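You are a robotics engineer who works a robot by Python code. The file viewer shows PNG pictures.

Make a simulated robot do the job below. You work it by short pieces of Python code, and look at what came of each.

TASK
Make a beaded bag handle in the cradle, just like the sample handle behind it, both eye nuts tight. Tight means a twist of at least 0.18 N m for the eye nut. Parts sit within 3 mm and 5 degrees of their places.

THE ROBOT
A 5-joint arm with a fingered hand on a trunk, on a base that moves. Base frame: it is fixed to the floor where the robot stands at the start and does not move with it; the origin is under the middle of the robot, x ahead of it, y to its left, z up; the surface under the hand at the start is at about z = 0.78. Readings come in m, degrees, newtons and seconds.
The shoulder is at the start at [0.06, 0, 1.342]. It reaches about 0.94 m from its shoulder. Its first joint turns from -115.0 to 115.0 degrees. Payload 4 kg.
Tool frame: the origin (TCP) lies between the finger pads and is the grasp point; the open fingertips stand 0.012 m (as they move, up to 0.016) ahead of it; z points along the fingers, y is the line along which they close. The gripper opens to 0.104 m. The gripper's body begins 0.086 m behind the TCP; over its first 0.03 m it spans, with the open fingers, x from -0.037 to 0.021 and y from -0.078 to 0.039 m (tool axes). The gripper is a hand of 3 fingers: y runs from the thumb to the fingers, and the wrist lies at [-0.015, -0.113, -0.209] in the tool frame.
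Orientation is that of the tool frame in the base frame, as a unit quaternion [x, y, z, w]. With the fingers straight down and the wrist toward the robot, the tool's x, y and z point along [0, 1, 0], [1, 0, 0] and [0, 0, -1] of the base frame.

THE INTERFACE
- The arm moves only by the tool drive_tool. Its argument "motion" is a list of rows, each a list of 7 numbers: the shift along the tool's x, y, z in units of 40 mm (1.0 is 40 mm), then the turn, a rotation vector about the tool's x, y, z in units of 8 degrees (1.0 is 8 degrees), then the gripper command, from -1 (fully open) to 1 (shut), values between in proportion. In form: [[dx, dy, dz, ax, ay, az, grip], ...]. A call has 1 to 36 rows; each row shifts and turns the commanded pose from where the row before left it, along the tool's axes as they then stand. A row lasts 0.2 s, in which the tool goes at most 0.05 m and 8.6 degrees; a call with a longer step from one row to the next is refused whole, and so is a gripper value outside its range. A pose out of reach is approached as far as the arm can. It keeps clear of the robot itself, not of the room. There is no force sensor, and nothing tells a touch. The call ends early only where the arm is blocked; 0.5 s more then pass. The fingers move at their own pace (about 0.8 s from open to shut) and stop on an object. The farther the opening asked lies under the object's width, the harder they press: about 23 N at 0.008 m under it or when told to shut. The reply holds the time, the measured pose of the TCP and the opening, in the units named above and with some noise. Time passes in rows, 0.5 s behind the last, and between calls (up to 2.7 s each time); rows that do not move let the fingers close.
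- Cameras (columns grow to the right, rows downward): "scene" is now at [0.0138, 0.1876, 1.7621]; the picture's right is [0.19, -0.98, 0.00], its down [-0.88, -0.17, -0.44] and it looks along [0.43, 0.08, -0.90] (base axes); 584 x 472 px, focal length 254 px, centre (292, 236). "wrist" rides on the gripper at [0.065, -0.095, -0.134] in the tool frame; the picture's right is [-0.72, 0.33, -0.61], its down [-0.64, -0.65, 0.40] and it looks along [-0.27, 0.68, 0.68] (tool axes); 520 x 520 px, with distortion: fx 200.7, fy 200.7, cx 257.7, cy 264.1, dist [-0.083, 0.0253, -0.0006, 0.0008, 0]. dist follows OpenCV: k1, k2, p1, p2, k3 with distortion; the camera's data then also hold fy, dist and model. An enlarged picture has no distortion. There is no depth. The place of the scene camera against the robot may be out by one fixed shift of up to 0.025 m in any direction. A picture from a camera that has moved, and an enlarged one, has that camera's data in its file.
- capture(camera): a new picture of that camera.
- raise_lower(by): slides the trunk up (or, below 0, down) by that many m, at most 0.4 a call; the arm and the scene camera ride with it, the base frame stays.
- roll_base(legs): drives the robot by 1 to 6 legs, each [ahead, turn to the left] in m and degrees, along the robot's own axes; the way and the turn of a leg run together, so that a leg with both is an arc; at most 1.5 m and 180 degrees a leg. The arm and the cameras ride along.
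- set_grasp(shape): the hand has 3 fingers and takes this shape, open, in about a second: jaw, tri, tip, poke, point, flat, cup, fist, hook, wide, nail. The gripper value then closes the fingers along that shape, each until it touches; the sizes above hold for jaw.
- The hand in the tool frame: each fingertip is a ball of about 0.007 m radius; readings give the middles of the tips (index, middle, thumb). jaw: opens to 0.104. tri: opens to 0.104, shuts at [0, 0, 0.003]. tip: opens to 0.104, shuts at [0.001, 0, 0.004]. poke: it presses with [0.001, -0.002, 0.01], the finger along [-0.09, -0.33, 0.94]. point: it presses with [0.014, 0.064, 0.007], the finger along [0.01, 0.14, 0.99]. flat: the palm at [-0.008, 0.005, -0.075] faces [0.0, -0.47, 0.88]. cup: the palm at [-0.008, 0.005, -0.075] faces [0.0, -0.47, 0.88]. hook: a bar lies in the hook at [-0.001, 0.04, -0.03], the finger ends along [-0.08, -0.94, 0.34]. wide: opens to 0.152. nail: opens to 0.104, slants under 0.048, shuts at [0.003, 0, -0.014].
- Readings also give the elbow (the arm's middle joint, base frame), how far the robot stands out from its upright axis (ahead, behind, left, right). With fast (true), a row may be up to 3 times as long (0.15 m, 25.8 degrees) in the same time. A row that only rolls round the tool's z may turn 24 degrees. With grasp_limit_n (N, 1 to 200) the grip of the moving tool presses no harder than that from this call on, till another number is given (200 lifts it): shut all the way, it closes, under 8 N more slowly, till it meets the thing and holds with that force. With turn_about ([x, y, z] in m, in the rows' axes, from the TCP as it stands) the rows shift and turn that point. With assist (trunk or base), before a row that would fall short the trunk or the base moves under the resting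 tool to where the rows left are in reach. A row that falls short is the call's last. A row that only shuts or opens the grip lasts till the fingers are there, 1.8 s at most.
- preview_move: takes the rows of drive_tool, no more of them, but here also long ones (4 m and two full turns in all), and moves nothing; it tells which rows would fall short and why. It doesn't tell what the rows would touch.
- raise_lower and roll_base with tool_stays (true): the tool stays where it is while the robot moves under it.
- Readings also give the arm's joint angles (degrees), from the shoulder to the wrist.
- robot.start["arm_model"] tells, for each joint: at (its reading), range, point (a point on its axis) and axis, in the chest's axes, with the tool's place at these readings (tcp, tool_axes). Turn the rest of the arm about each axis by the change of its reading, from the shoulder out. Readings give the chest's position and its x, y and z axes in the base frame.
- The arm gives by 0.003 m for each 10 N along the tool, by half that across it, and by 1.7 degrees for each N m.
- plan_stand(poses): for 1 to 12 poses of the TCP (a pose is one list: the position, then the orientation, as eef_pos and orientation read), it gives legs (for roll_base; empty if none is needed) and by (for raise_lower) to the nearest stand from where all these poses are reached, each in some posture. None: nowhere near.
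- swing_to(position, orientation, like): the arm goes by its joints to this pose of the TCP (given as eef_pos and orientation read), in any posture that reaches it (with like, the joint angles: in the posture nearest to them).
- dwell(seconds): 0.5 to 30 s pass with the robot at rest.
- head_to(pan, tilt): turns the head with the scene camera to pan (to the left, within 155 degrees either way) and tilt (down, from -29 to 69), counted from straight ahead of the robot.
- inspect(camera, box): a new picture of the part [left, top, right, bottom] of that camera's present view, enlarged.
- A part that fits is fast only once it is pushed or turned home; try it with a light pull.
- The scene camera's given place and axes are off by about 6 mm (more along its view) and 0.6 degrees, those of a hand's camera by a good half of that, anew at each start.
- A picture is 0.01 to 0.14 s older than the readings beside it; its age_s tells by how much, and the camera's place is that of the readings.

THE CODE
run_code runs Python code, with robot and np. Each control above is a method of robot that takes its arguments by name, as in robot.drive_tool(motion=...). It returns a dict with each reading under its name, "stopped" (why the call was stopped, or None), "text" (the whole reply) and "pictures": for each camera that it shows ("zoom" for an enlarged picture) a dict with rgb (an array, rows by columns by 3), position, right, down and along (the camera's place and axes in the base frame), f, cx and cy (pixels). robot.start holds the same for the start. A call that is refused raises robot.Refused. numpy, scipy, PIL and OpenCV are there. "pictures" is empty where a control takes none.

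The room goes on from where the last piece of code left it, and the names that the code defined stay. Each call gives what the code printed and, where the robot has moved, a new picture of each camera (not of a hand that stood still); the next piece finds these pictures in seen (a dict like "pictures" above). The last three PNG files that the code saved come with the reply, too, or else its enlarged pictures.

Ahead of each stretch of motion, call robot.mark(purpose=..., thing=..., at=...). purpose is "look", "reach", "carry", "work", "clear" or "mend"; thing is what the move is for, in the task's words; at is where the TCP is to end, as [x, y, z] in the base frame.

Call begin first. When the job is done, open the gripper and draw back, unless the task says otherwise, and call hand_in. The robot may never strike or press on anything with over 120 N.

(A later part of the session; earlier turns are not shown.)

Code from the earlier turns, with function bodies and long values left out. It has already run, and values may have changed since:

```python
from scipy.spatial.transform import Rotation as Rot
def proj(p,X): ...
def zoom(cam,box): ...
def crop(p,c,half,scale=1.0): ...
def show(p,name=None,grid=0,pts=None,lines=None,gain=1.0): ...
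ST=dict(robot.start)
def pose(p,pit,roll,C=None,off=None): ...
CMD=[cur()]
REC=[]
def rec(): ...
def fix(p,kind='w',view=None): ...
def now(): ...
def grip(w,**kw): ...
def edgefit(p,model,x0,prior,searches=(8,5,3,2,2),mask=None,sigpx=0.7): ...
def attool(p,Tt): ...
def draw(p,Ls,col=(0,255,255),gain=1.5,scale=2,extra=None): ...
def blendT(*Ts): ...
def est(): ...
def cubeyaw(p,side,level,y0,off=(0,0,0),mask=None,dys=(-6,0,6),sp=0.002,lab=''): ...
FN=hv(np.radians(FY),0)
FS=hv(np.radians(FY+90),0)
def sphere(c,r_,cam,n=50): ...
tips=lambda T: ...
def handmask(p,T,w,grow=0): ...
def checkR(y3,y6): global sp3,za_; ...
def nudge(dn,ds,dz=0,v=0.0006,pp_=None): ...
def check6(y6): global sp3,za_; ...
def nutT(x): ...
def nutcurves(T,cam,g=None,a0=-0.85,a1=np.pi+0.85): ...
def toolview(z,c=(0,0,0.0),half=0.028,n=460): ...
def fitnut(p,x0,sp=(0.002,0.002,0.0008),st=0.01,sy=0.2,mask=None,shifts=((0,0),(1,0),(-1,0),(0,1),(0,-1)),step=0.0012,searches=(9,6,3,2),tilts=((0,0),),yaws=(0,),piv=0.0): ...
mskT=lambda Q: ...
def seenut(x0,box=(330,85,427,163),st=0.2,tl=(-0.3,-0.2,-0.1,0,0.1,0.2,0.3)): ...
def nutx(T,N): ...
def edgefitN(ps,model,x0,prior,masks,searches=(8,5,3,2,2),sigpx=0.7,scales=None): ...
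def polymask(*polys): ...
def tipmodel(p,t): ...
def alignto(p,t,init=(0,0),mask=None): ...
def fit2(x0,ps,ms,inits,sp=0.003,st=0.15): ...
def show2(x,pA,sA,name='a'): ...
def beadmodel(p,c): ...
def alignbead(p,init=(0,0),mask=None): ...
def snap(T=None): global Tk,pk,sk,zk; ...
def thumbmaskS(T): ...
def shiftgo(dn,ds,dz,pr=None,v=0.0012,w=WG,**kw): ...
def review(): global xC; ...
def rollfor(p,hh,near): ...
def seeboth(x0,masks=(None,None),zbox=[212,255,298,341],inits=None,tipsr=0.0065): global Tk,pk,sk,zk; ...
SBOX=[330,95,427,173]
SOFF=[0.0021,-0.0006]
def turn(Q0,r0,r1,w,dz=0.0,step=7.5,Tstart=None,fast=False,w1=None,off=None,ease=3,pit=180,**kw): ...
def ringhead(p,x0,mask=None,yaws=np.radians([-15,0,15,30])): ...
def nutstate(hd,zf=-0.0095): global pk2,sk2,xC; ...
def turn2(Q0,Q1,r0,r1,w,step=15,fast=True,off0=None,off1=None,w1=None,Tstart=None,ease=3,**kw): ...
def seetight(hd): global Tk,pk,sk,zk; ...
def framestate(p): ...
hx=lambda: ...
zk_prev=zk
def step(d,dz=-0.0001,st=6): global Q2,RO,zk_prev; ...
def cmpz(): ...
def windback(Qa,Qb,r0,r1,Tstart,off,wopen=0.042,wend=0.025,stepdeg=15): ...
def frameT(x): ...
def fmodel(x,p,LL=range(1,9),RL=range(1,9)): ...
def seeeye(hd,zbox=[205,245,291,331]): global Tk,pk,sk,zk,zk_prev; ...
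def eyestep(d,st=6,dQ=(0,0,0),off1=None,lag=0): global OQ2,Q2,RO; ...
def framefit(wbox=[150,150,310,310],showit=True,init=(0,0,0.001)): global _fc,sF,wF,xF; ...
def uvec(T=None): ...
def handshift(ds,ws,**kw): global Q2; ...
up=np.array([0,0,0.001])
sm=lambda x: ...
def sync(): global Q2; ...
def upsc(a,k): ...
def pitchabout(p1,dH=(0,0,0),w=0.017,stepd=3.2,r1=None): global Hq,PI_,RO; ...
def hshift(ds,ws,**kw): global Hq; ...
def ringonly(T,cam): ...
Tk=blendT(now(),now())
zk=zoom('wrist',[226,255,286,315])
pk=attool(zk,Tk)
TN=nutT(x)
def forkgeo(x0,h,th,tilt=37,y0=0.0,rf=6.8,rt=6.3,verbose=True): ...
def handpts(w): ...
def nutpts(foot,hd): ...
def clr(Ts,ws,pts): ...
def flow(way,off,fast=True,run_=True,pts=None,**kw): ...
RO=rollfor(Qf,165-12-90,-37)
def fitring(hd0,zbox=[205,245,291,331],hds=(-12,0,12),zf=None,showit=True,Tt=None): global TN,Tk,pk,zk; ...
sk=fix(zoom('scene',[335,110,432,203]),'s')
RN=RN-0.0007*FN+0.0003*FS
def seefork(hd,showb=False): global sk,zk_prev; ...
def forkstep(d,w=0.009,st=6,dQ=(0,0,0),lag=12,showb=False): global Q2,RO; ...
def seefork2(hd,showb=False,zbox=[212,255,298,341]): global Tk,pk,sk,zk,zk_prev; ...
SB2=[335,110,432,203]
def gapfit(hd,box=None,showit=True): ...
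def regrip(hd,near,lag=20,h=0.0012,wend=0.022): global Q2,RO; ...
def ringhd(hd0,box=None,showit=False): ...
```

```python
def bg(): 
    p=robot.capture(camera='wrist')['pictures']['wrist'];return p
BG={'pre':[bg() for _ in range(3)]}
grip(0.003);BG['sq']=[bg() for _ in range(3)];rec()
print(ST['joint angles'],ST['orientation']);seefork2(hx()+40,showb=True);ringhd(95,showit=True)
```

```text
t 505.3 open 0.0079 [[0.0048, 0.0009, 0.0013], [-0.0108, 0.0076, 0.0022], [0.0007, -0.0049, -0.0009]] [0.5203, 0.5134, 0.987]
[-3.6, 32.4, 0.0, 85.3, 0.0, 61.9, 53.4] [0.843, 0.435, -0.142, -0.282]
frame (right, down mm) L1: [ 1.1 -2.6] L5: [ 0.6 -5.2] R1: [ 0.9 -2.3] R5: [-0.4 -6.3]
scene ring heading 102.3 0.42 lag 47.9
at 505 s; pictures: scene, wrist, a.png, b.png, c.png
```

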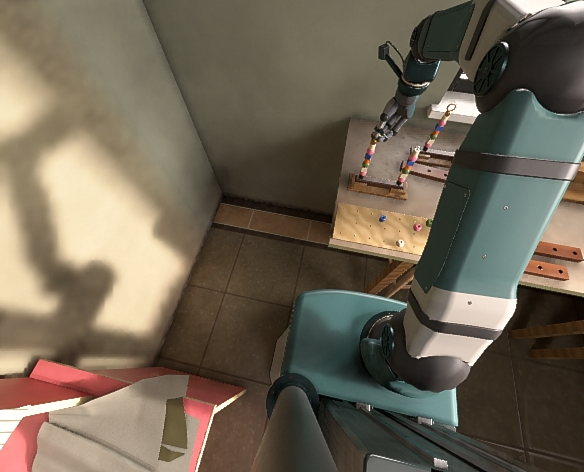

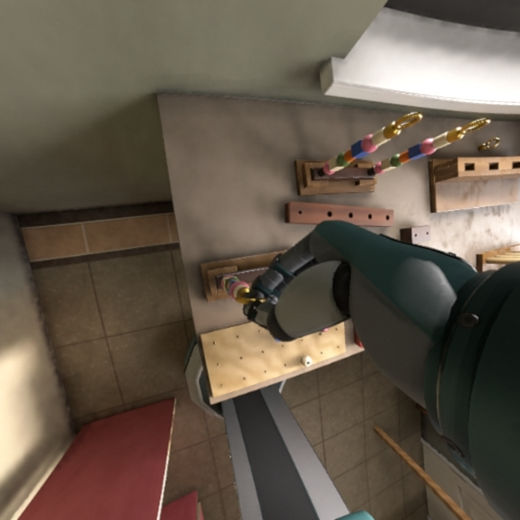

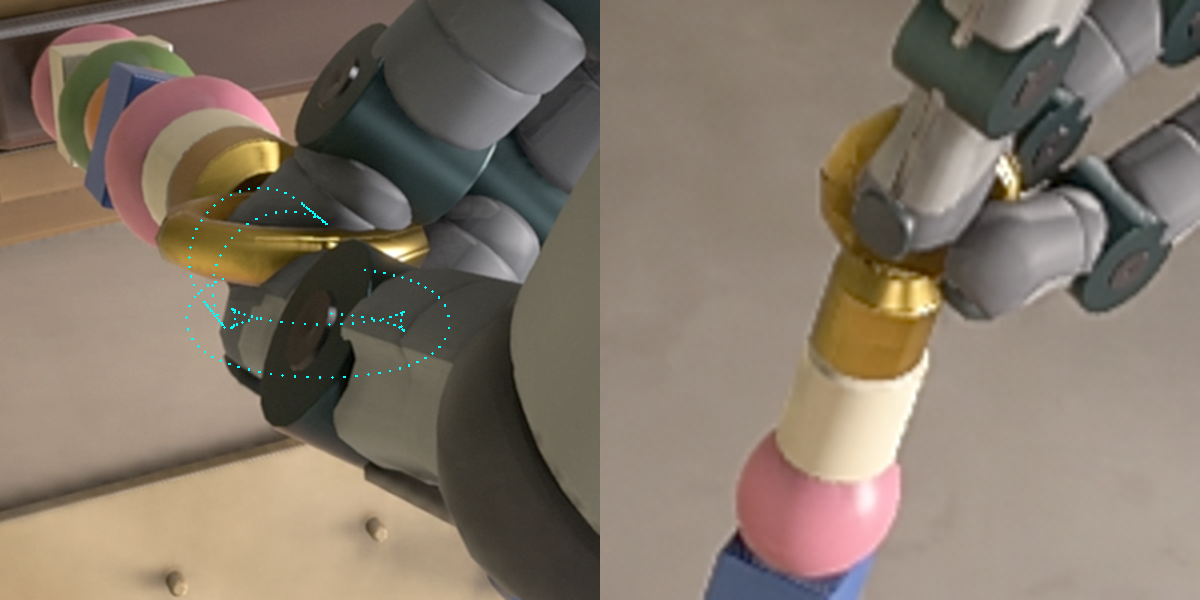

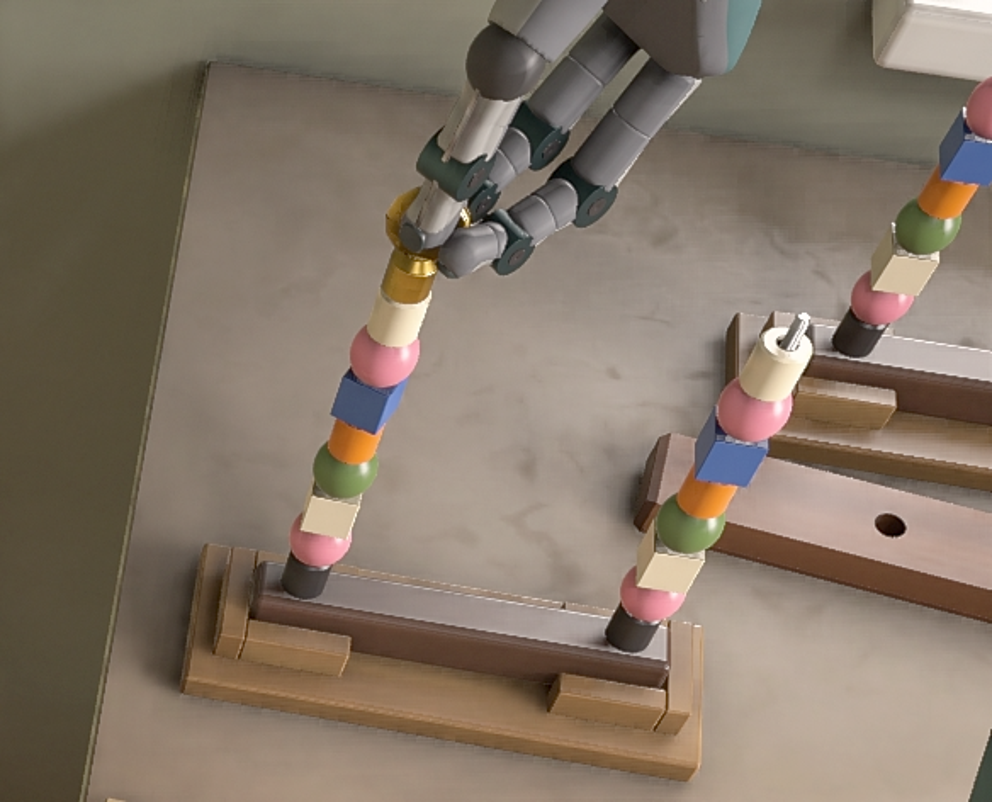

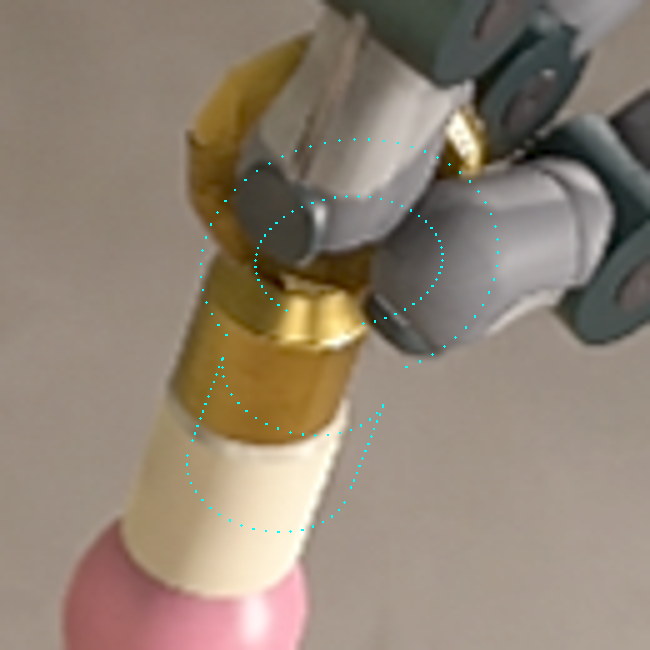

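```python
def fitring2(guess,hd0,zbox=[212,250,298,336],hds=(-8,0,8),sz=0.0015,dd=0.002):
    global Tk,zk,pk,TN
    Tk=blendT(now(),est());zk=zoom('wrist',zbox);pk=attool(zk,Tk);best=None
    d=guess-RN;rv=np.cross([0,0,1],np.r_[d[:2],0]/0.19)
    for hd in hds:
        for a_ in(-dd,0,dd):
            for b_ in(-dd,0,dd):
                xi=np.r_[guess-up*25.5-np.r_[d[:2],0]*0.134+FN*a_+FS*b_,rv[:2],np.radians(hd0+hd)]
                x,q_=edgefit(pk,lambda x:nutcurves(nutT(x),pk['position']),xi,lambda x:np.r_[(x[:2]-xi[:2])/0.004,(x[2]-xi[2])/sz,(x[3:5]-xi[3:5])/0.01,(x[5]-xi[5])/0.4],searches=(10,6,4,2),sigpx=1.2)
                if best is None or q_>best[1]: best=(x,q_)
    x,q_=best;TN=nutT(x);rc=(TN@[0,0,0.0255,1])[:3];print('ring fit',round(q_,2),'off n,s,z',((rc-RN)@np.c_[FN,FS,[0,0,1]]*1e3).round(1),'heading',np.degrees(x[5]).round(1),'hand',round(hx(),1),'in tool',((np.linalg.inv(Tk)@np.r_[rc,1])[:3]*1e3).round(1))
    for t_ in tips(Tk): print('  tip (along, across, up)',(((np.linalg.inv(TN)@np.r_[t_,1])[:3]-[0,0,0.0255])*1e3).round(1))
    show(draw(pk,nutcurves(TN,pk['position']),extra=[sphere(t_,0.007,pk['position']) for t_ in tips(Tk)],scale=1.8,gain=1.5),'a')
    return rc,np.degrees(x[5])
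rc_,hd_=fitring2(RN+0.008*FN+0.0012*FS+up*1.5,95)
def cubes(p,L=(('L',3),('L',6),('R',3),('R',6)),y0=None,off=(0,0,0),dys=(-6,0,6)):
    return [np.degrees(cubeyaw(p,s_,l_,14 if y0 is None else y0[i],off=np.array(off,float)*(0.018*l_+0.01)/0.19,sp=0.002,dys=dys)[0][5]) for i,(s_,l_) in enumerate(L)]
_=cubes(sk,y0=[10,-10,14,14],off=0.009*FN,dys=(-12,0,12))
```

```text
ring fit 0.57 off n,s,z [9.  2.1 2.9] heading 88.4 hand 54.4 in tool [4.8 2.3 0.2]
  tip (along, across, up) [ 1.   1.5 -0. ]
  tip (along, across, up) [-14.5   6.   -5.2]
  tip (along, across, up) [-0.6  6.7  5. ]
 L 3 fit 0.72 off [ 3.9 -0.2  1.2] yaw 7.1
 L 6 fit 0.88 off [6.1 1.7 0.4] yaw -10.4
 R 3 fit 0.87 off [3.5 1.5 0.8] yaw 15.2
 R 6 fit 0.85 off [6.6 2.4 0.5] yaw 14.0
at 505 s; pictures: a.png
```

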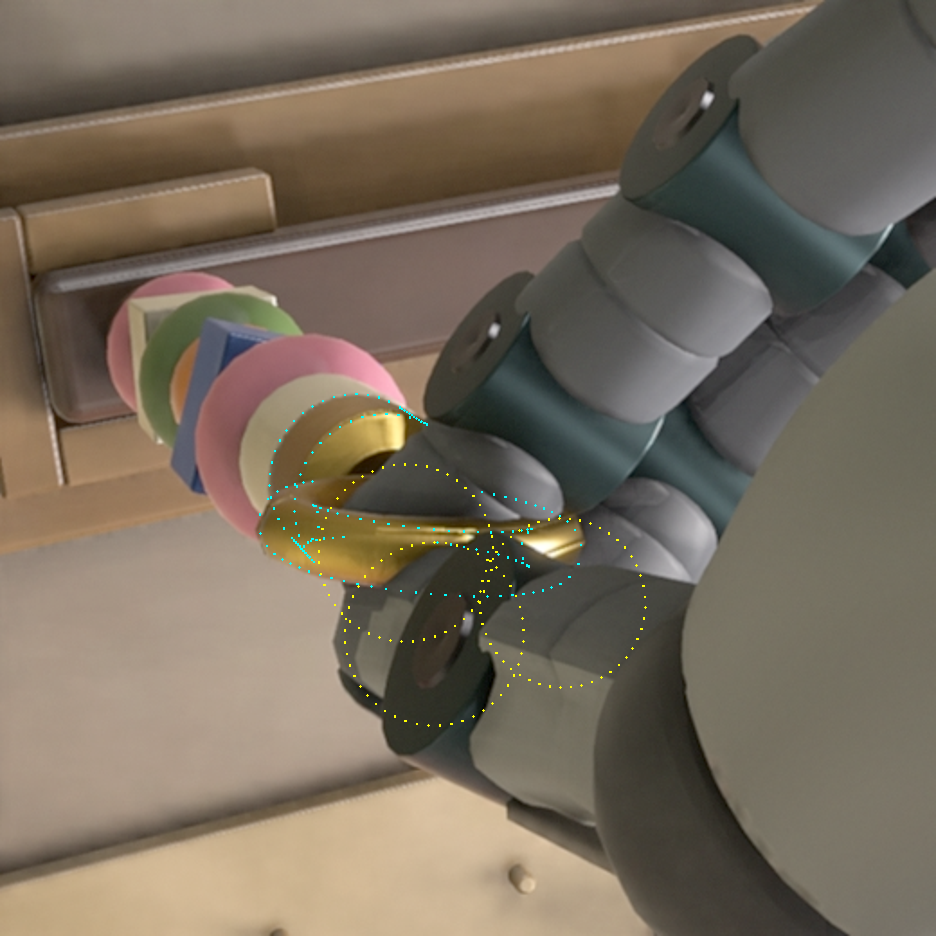

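```python
OQ3=(np.linalg.inv(Tk)@np.r_[rc_,1])[:3];Qa=(CMD[0]@np.r_[OQ3,1])[:3];Qb=Qa+(RN-rc_)+up*0.2;print(Qa,Qb)
robot.mark(purpose='mend',thing='frame',at=[float(v) for v in pose(Qb,180,RO,off=OQ3)[0][:3,3]])
Q2=Qa;OQ2=OQ3
r=handshift([(Qb-Qa)*a for a in(0.1,0.3,0.55,0.78,0.93,1)],[0.003]*6)
robot.mark(purpose='work',thing='eye nut',at=[float(v) for v in pose(Qb,180,RO+15,off=OQ3)[0][:3,3]])
r=forkstep(15,w=0.003,lag=34,st=4,showb=True);rc_,hd_=fitring2(RN,hx()+36)
```

```text
[0.5231 0.5165 0.9847] [0.5148 0.5122 0.982 ]
507.1 0.0042 [0.5113, 0.5084, 0.9853] [[4.4, 1.1, 1.5], [-11.0, 8.2, 2.6], [-0.7, -9.9, 2.0]] cam-cmd [ 3.2 -0.5  2.8]
t 509.1 7 rows; open 0.002 roll 68.4 tips [[6.4, 0.1, 2.2], [-11.7, 6.5, 4.3], [0.0, -9.0, 2.4]] cam-cmd [ 0.6 -1.8  2.1]
hand x heading 39.3 roll cmd 68.56 cam twist [-0.11 -0.1   0.09] eef twist [0.   0.02 0.14] [-3.4, 29.7, 0.0, 90.1, 0.0, 60.2, 68.4]
frame (right, down mm) L1: [ 0.9 -1.1] L5: [-0.2 -0.1] R1: [ 0.6 -0.3] R5: [-0.4 -0.8]
ring fit 0.51 off n,s,z [-0.4  2.2 -0.7] heading 83.2 hand 39.3 in tool [5.2 1.8 2.1]
  tip (along, across, up) [1.9 0.2 1. ]
  tip (along, across, up) [-13.9   9.9  -4.6]
  tip (along, across, up) [ 2.4 10.   6.2]
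at 509 s; pictures: scene, wrist, b.png, a.png
```

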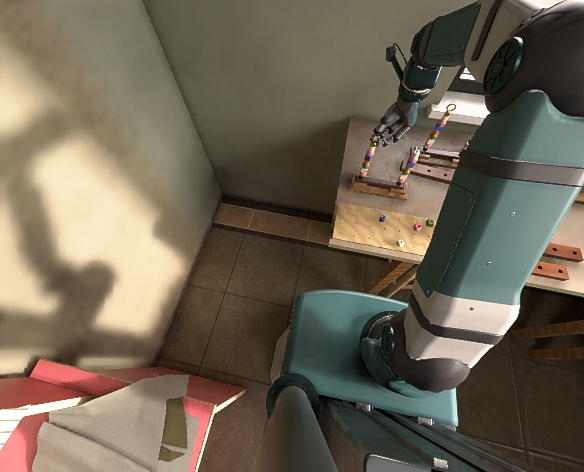

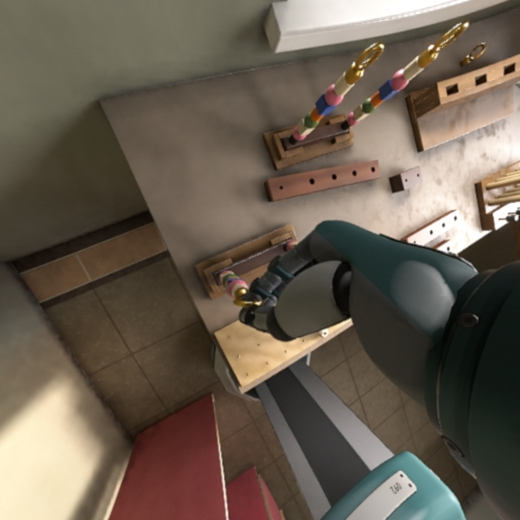

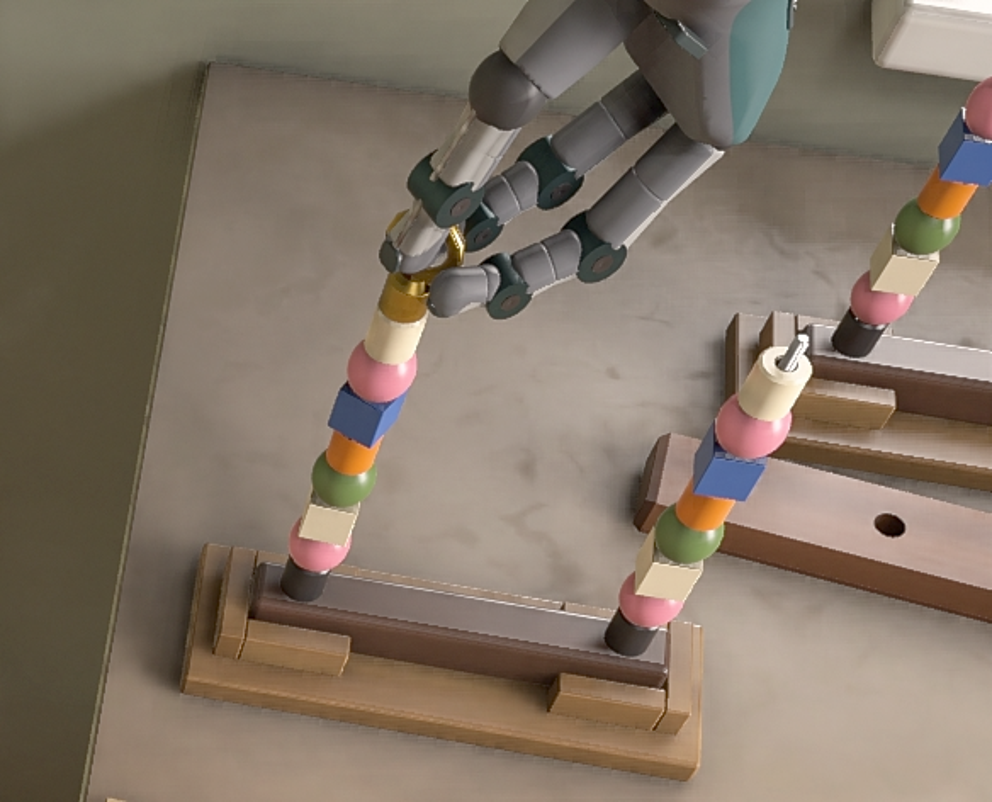

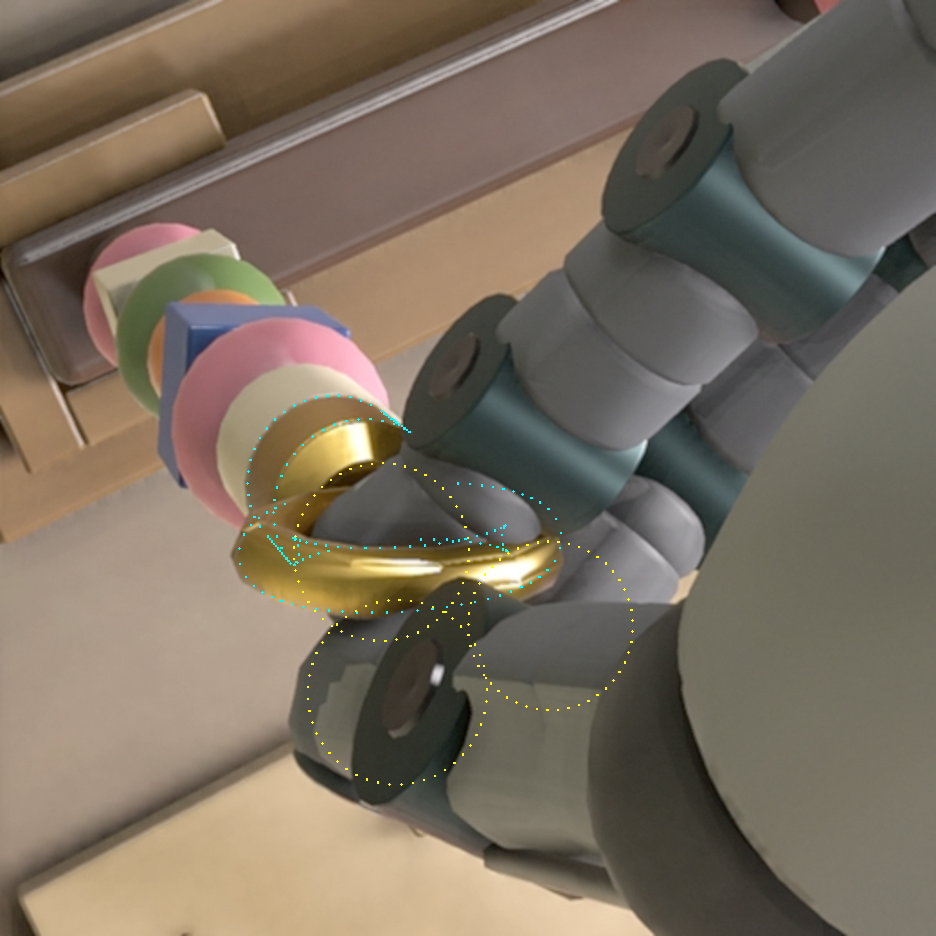

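```python
grip(0,grasp_limit_n=4);rec()
sk=fix(zoom('scene',SB2),'s');framestate(sk);show(draw(sk,[],scale=1.7,gain=1.4),'b');rc_,hd_=fitring2(rc_,hd_-4,hds=(-12,0,6))
```

```text
t 509.8 open 0.0004 [[0.0043, 0.0005, 0.0021], [-0.0117, 0.0065, 0.0043], [-0.0001, -0.0074, 0.0029]] [0.5113, 0.5099, 0.9856]
frame (right, down mm) L1: [ 0.8 -0.5] L5: [-0.1  0.1] R1: [ 0.6 -0.1] R5: [-0.3 -0.6]
ring fit 0.59 off n,s,z [-0.4  2.3 -0.3] heading 78.2 hand 39.3 in tool [5.1 1.6 2. ]
  tip (along, across, up) [-0.   1.2  0.5]
  tip (along, across, up) [-14.7   8.5  -4.9]
  tip (along, across, up) [0.8 9.3 4.6]
at 510 s; pictures: scene, wrist, b.png, a.png
```

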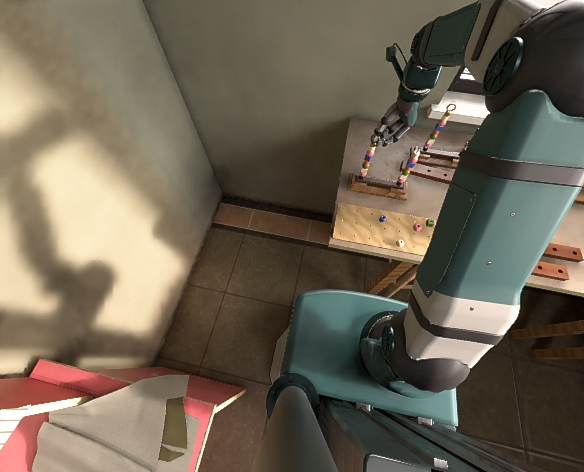

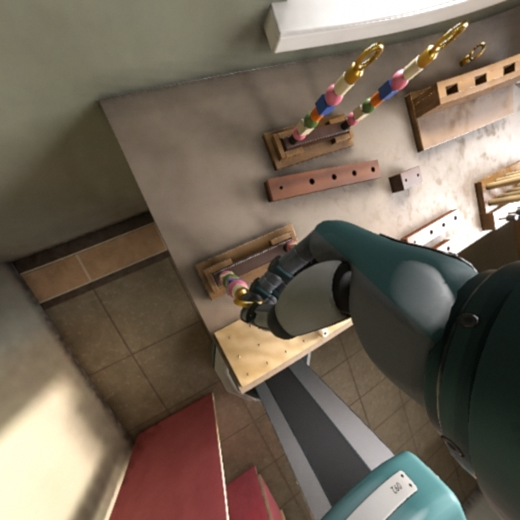

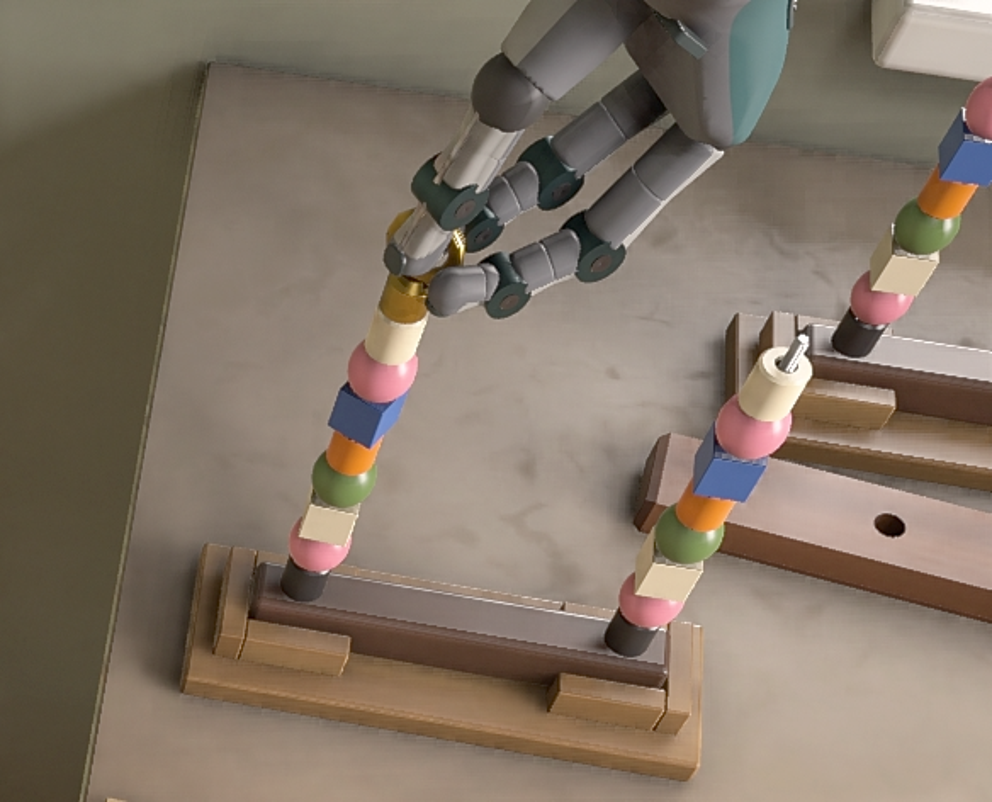

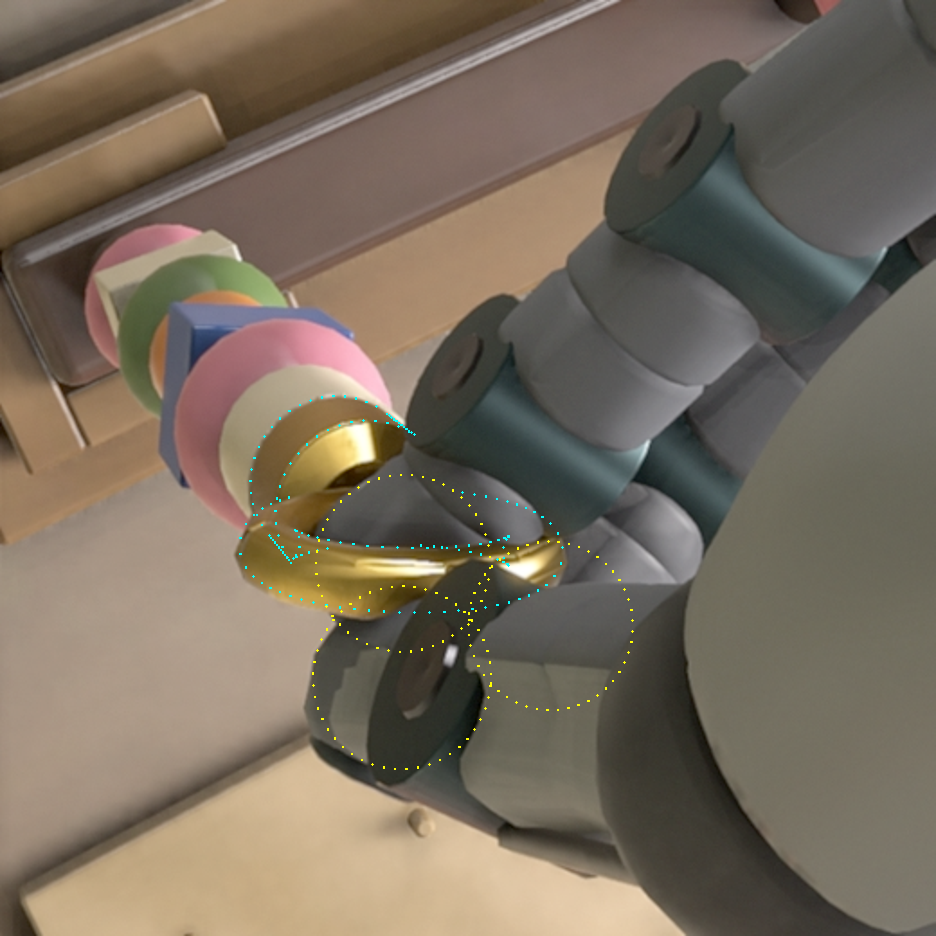

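```python
def tstep(d,w=0.0,dQ=(0,0,0),st=4,**kw):
    global RO,Q2,rc_,hd_,sk,zk_prev
    zk_prev=zk;Qn=Q2+np.array(dQ,float);r=turn2(Q2,Qn,RO,RO+d,w,step=st,fast=False,off0=OQ2,**kw);RO+=d;Q2=Qn
    R_=REC[-1];tw=lambda T:np.degrees(Rot.from_matrix(T[:3,:3]@CMD[0][:3,:3].T).as_rotvec()).round(2)
    print('roll cmd',round(RO,2),'cam twist',tw(R_['cam']),'eef twist',tw(R_['eef']))
    sk=fix(zoom('scene',SB2),'s');framestate(sk);show(draw(sk,[],scale=1.7,gain=1.4),'b');rc_,hd_=fitring2(rc_,hd_-d/2,hds=(-d/2,0,d/2))
tstep(15,dQ=-0.001*FS)
```

```text
t 511.5 6 rows; open 0.0 roll 83.4 tips [[4.3, 0.5, 2.1], [-10.7, 6.4, 2.8], [-1.4, -8.1, 3.1]] cam-cmd [ 1.6 -2.4  3.3]
roll cmd 83.56 cam twist [-0.17 -0.12 -0.14] eef twist [-0.03 -0.02 -0.04]
frame (right, down mm) L1: [ 1.2 -1. ] L5: [ 0.7 -0.1] R1: [0.5 0.3] R5: [ 0.1 -0.2]
ring fit 0.53 off n,s,z [-0.4  1.7 -0.7] heading 63.3 hand 24.5 in tool [4.4 1.3 3.3]
  tip (along, across, up) [-0.2 -0.1  1.5]
  tip (along, across, up) [-14.5   6.1  -2.7]
  tip (along, across, up) [-0.   9.2  6. ]
at 511 s; pictures: scene, wrist, b.png, a.png
```

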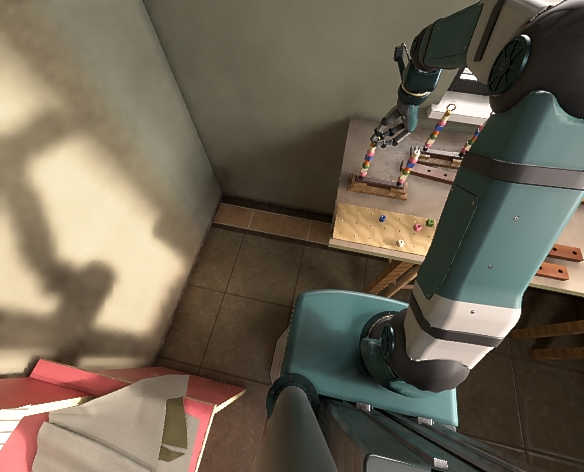

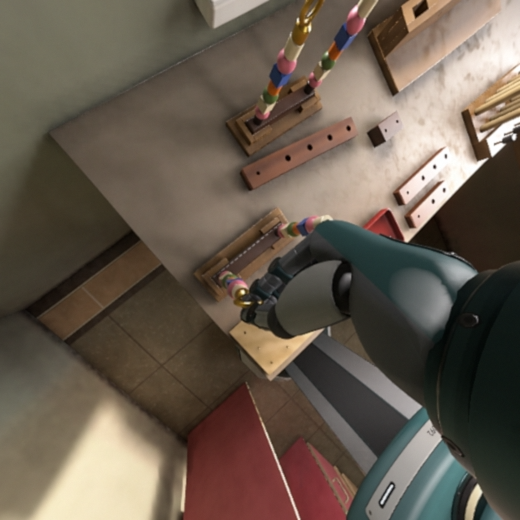

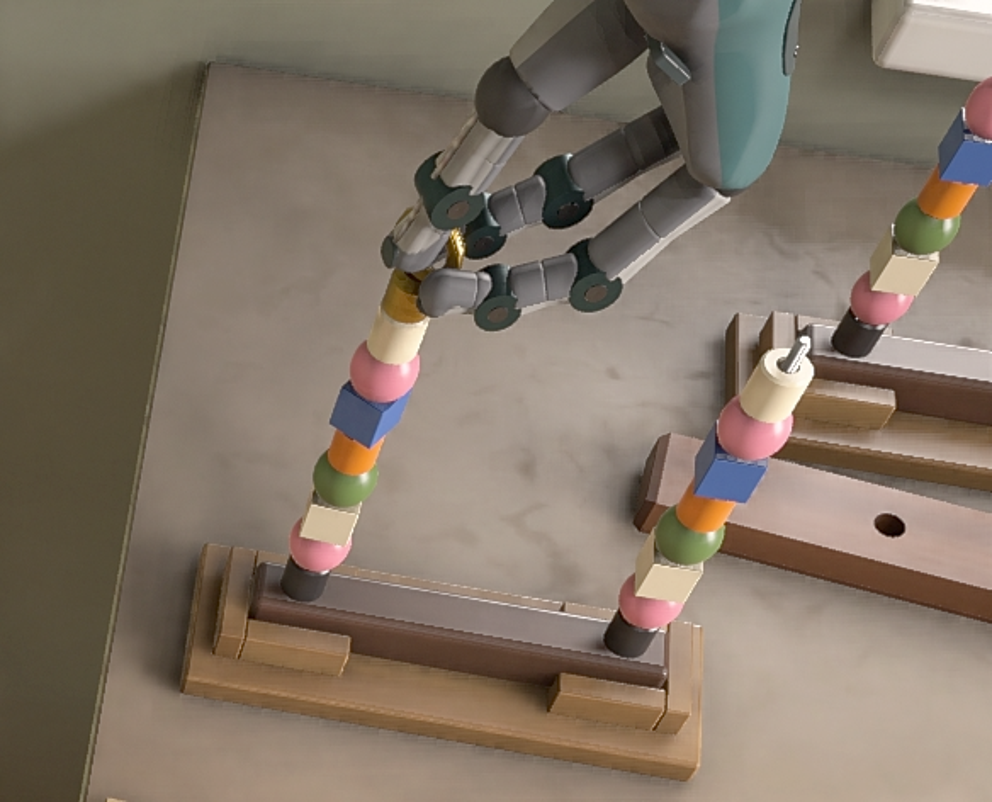

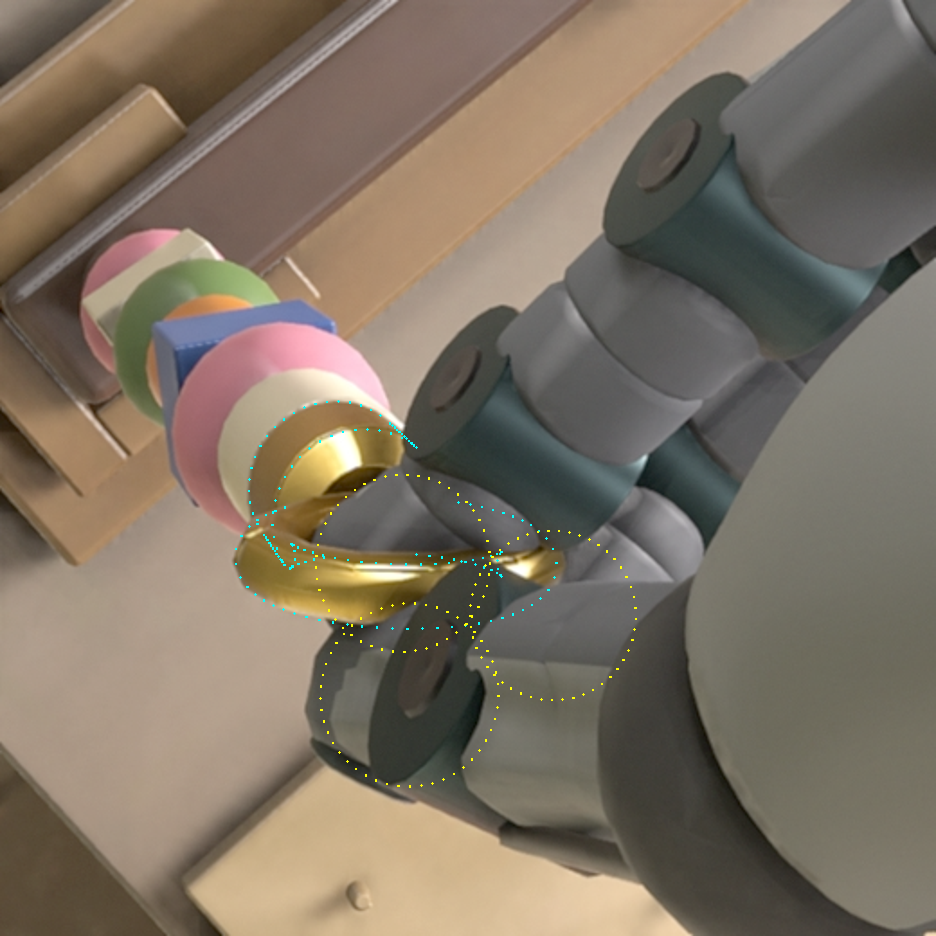

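```python
tstep(30,st=6,dQ=-0.0007*FS-up*0.3);_=cubes(sk,L=(('L',3),('L',6)),y0=[0,-25],dys=(-12,0,12))
```

```text
t 513.5 8 rows; open 0.0 roll 113.3 tips [[4.3, 0.5, 2.1], [-10.7, 6.4, 2.8], [1.0, -6.8, 2.5]] cam-cmd [ 1.9 -1.7  2.7]
roll cmd 113.56 cam twist [-0.15 -0.13  0.09] eef twist [-0.05 -0.05  0.08]
frame (right, down mm) L1: [ 1.1 -0.8] L5: [ 0.9 -0.4] R1: [0.3 0.6] R5: [ 0.2 -0.2]
ring fit 0.47 off n,s,z [ 1.4  1.2 -0.4] heading 35.3 hand -4.2 in tool [4.7 0.9 2.5]
  tip (along, across, up) [-0.3  0.3  0.6]
  tip (along, across, up) [-14.6   6.6  -3.6]
  tip (along, across, up) [1.  7.1 4.7]
 L 3 fit 0.82 off [ 0.9 -1.   1.2] yaw 7.8
 L 6 fit 0.94 off [ 1.  -0.4  0.3] yaw -22.7
at 514 s; pictures: scene, wrist, b.png, a.png
```

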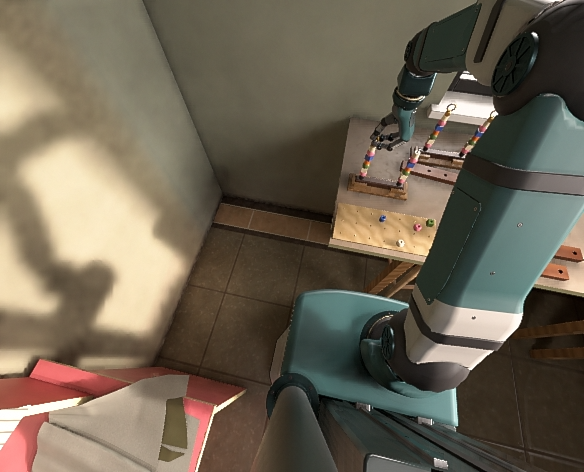

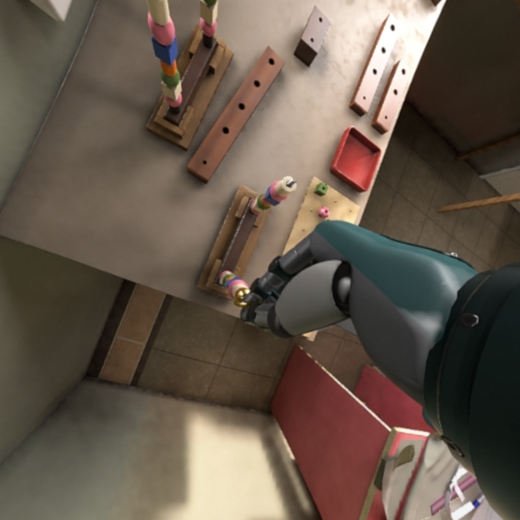

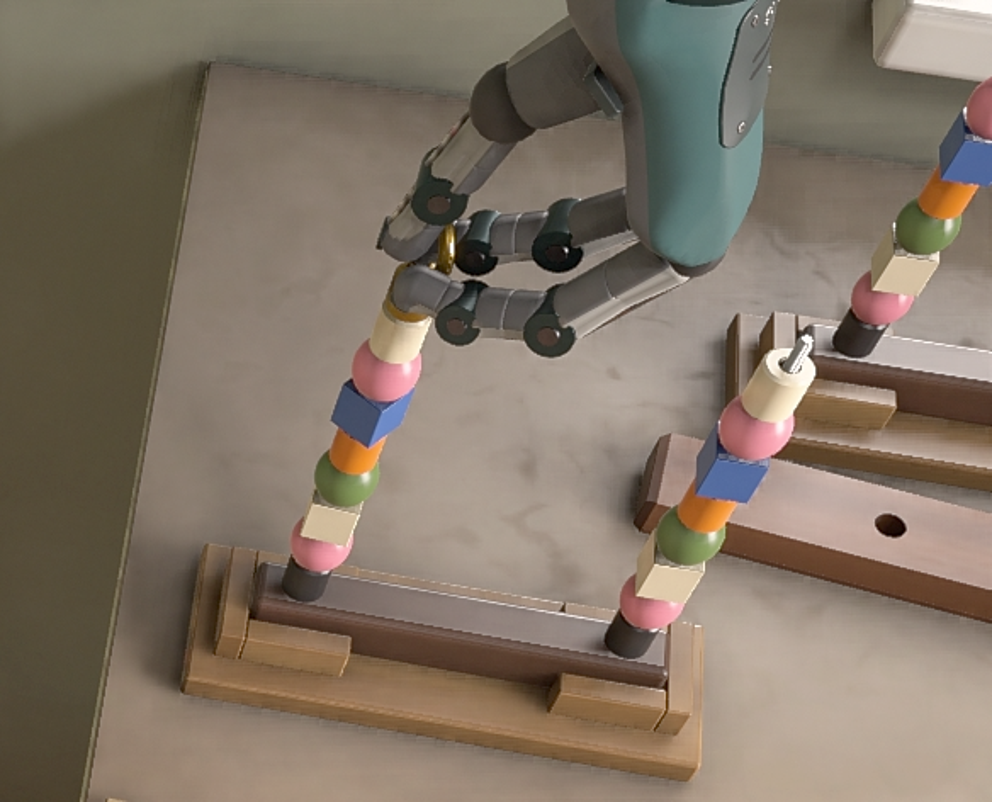

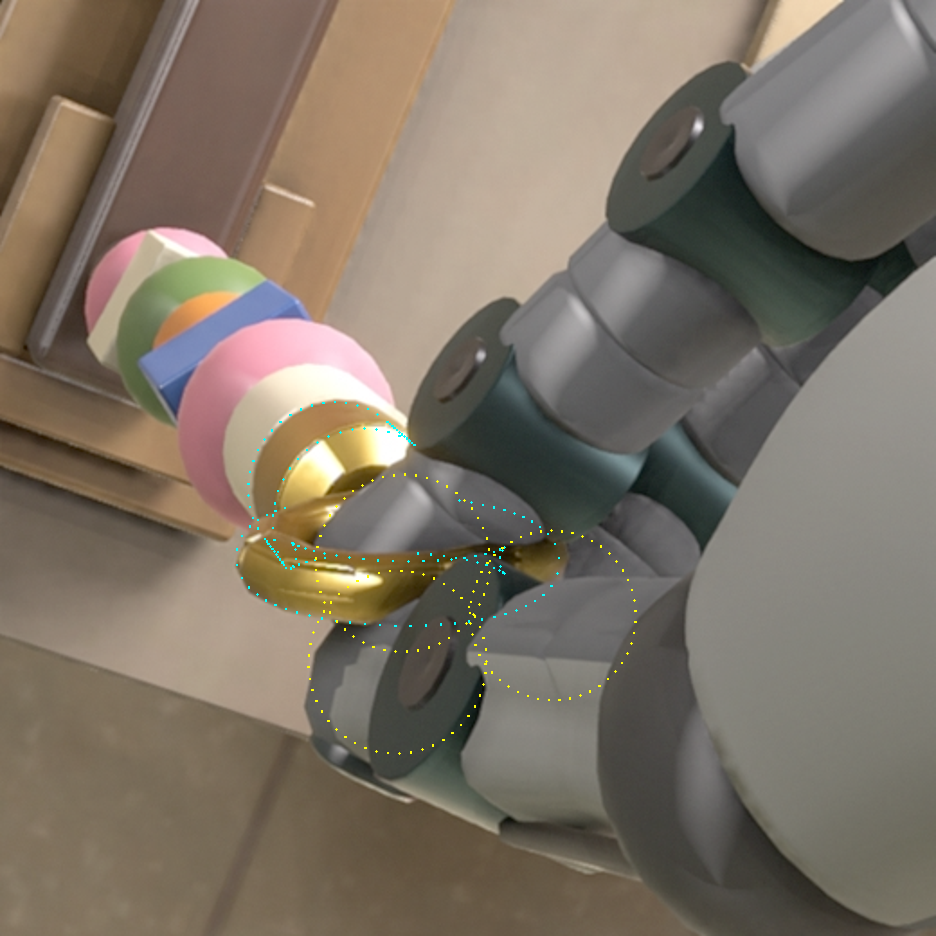

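```python
tstep(28,st=6,dQ=-0.0005*FN-up*0.1)
```

```text
t 515.2 7 rows; open 0.0 roll 141.3 tips [[4.8, -1.1, 2.6], [-11.3, 4.6, 3.4], [0.4, -7.7, 2.8]] cam-cmd [ 1.5 -0.4  1.9]
roll cmd 141.56 cam twist [-0.   -0.22  0.29] eef twist [ 0.01 -0.11  0.36]
frame (right, down mm) L1: [ 1.5 -1. ] L5: [ 1.2 -0.6] R1: [0.8 0.3] R5: [ 0.6 -0.6]
ring fit 0.51 off n,s,z [ 1.6  1.2 -0.2] heading 11.9 hand -30.3 in tool [4.8 0.8 1.5]
  tip (along, across, up) [1.5 1.6 0.3]
  tip (along, across, up) [-13.2   9.4  -3.8]
  tip (along, across, up) [1.8 8.5 4.2]
at 515 s; pictures: scene, wrist, b.png, a.png
```

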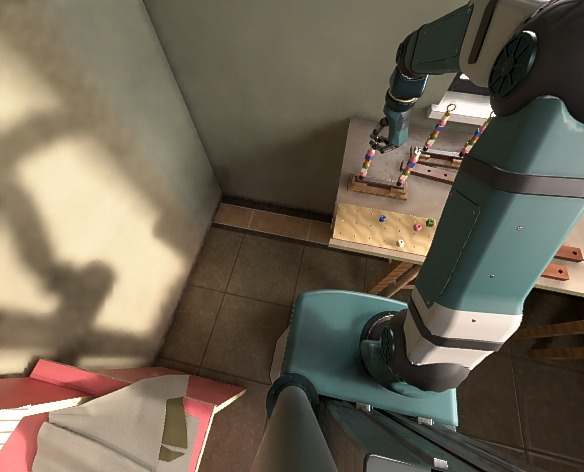

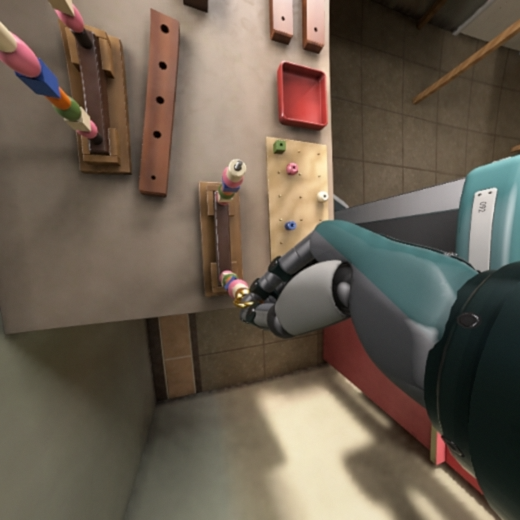

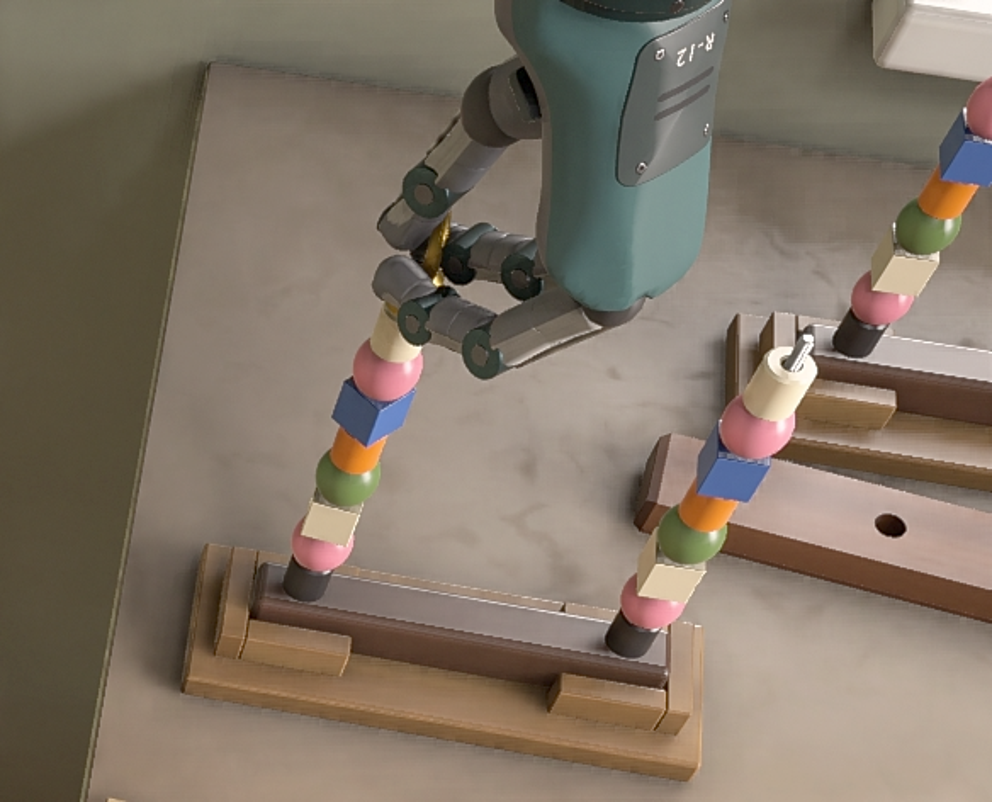

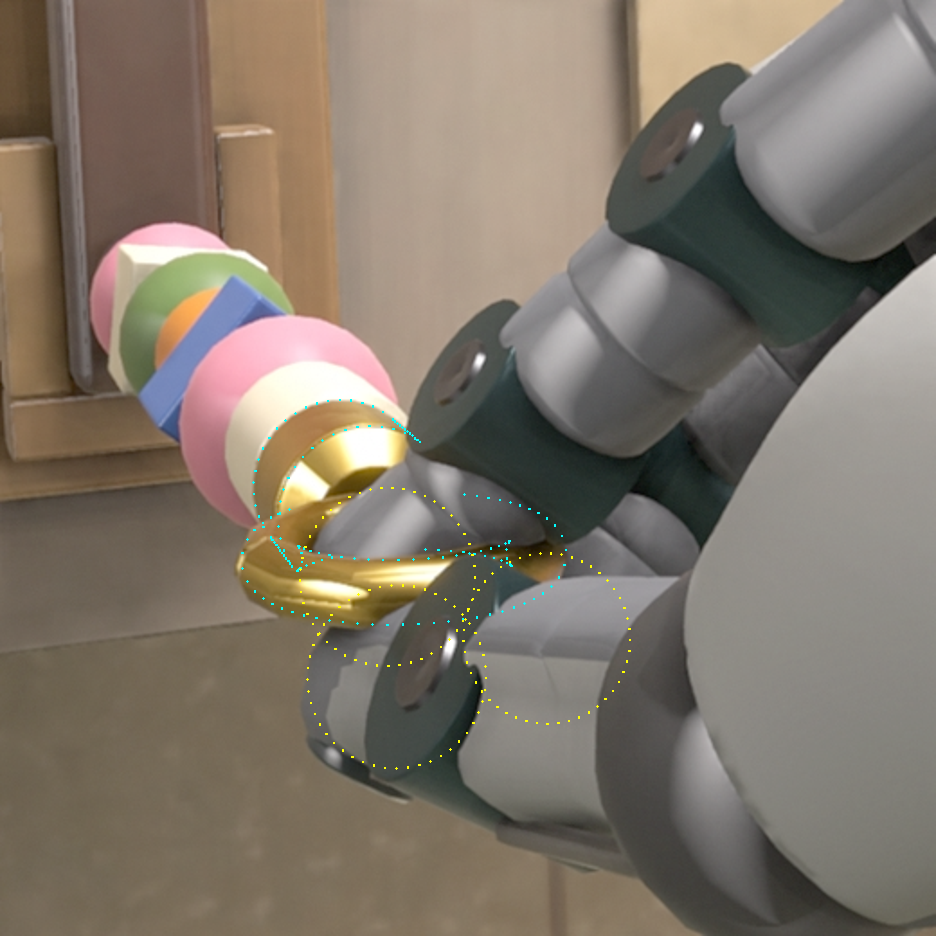

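```python
tstep(29,st=6,dQ=-0.0007*FN-up*0.1);_=cubes(sk,L=(('L',3),('L',6)),y0=[0,-30],dys=(-12,0,12))
```

```text
t 517.2 8 rows; open 0.0 roll 170.2 tips [[4.8, -1.1, 2.6], [-11.3, 4.6, 3.4], [0.4, -7.7, 2.8]] cam-cmd [ 0.  -0.4  2.3]
roll cmd 170.56 cam twist [-0.05 -0.17  0.27] eef twist [ 0.1  -0.29  0.36]
frame (right, down mm) L1: [ 2.  -0.5] L5: [ 1.8 -0.2] R1: [1.4 0.5] R5: [1.2 0. ]
ring fit 0.44 off n,s,z [ 1.2  1.  -0.6] heading -16.5 hand -57.3 in tool [4.6 0.5 2.5]
  tip (along, across, up) [1.  0.9 0.9]
  tip (along, across, up) [-13.8   8.3  -3.2]
  tip (along, across, up) [1.1 7.8 4.8]
 L 3 fit 0.8 off [ 0.9 -1.1  1.2] yaw 3.2
 L 6 fit 0.94 off [ 1.1 -1.3  0.5] yaw -32.1
at 517 s; pictures: scene, wrist, b.png, a.png
```

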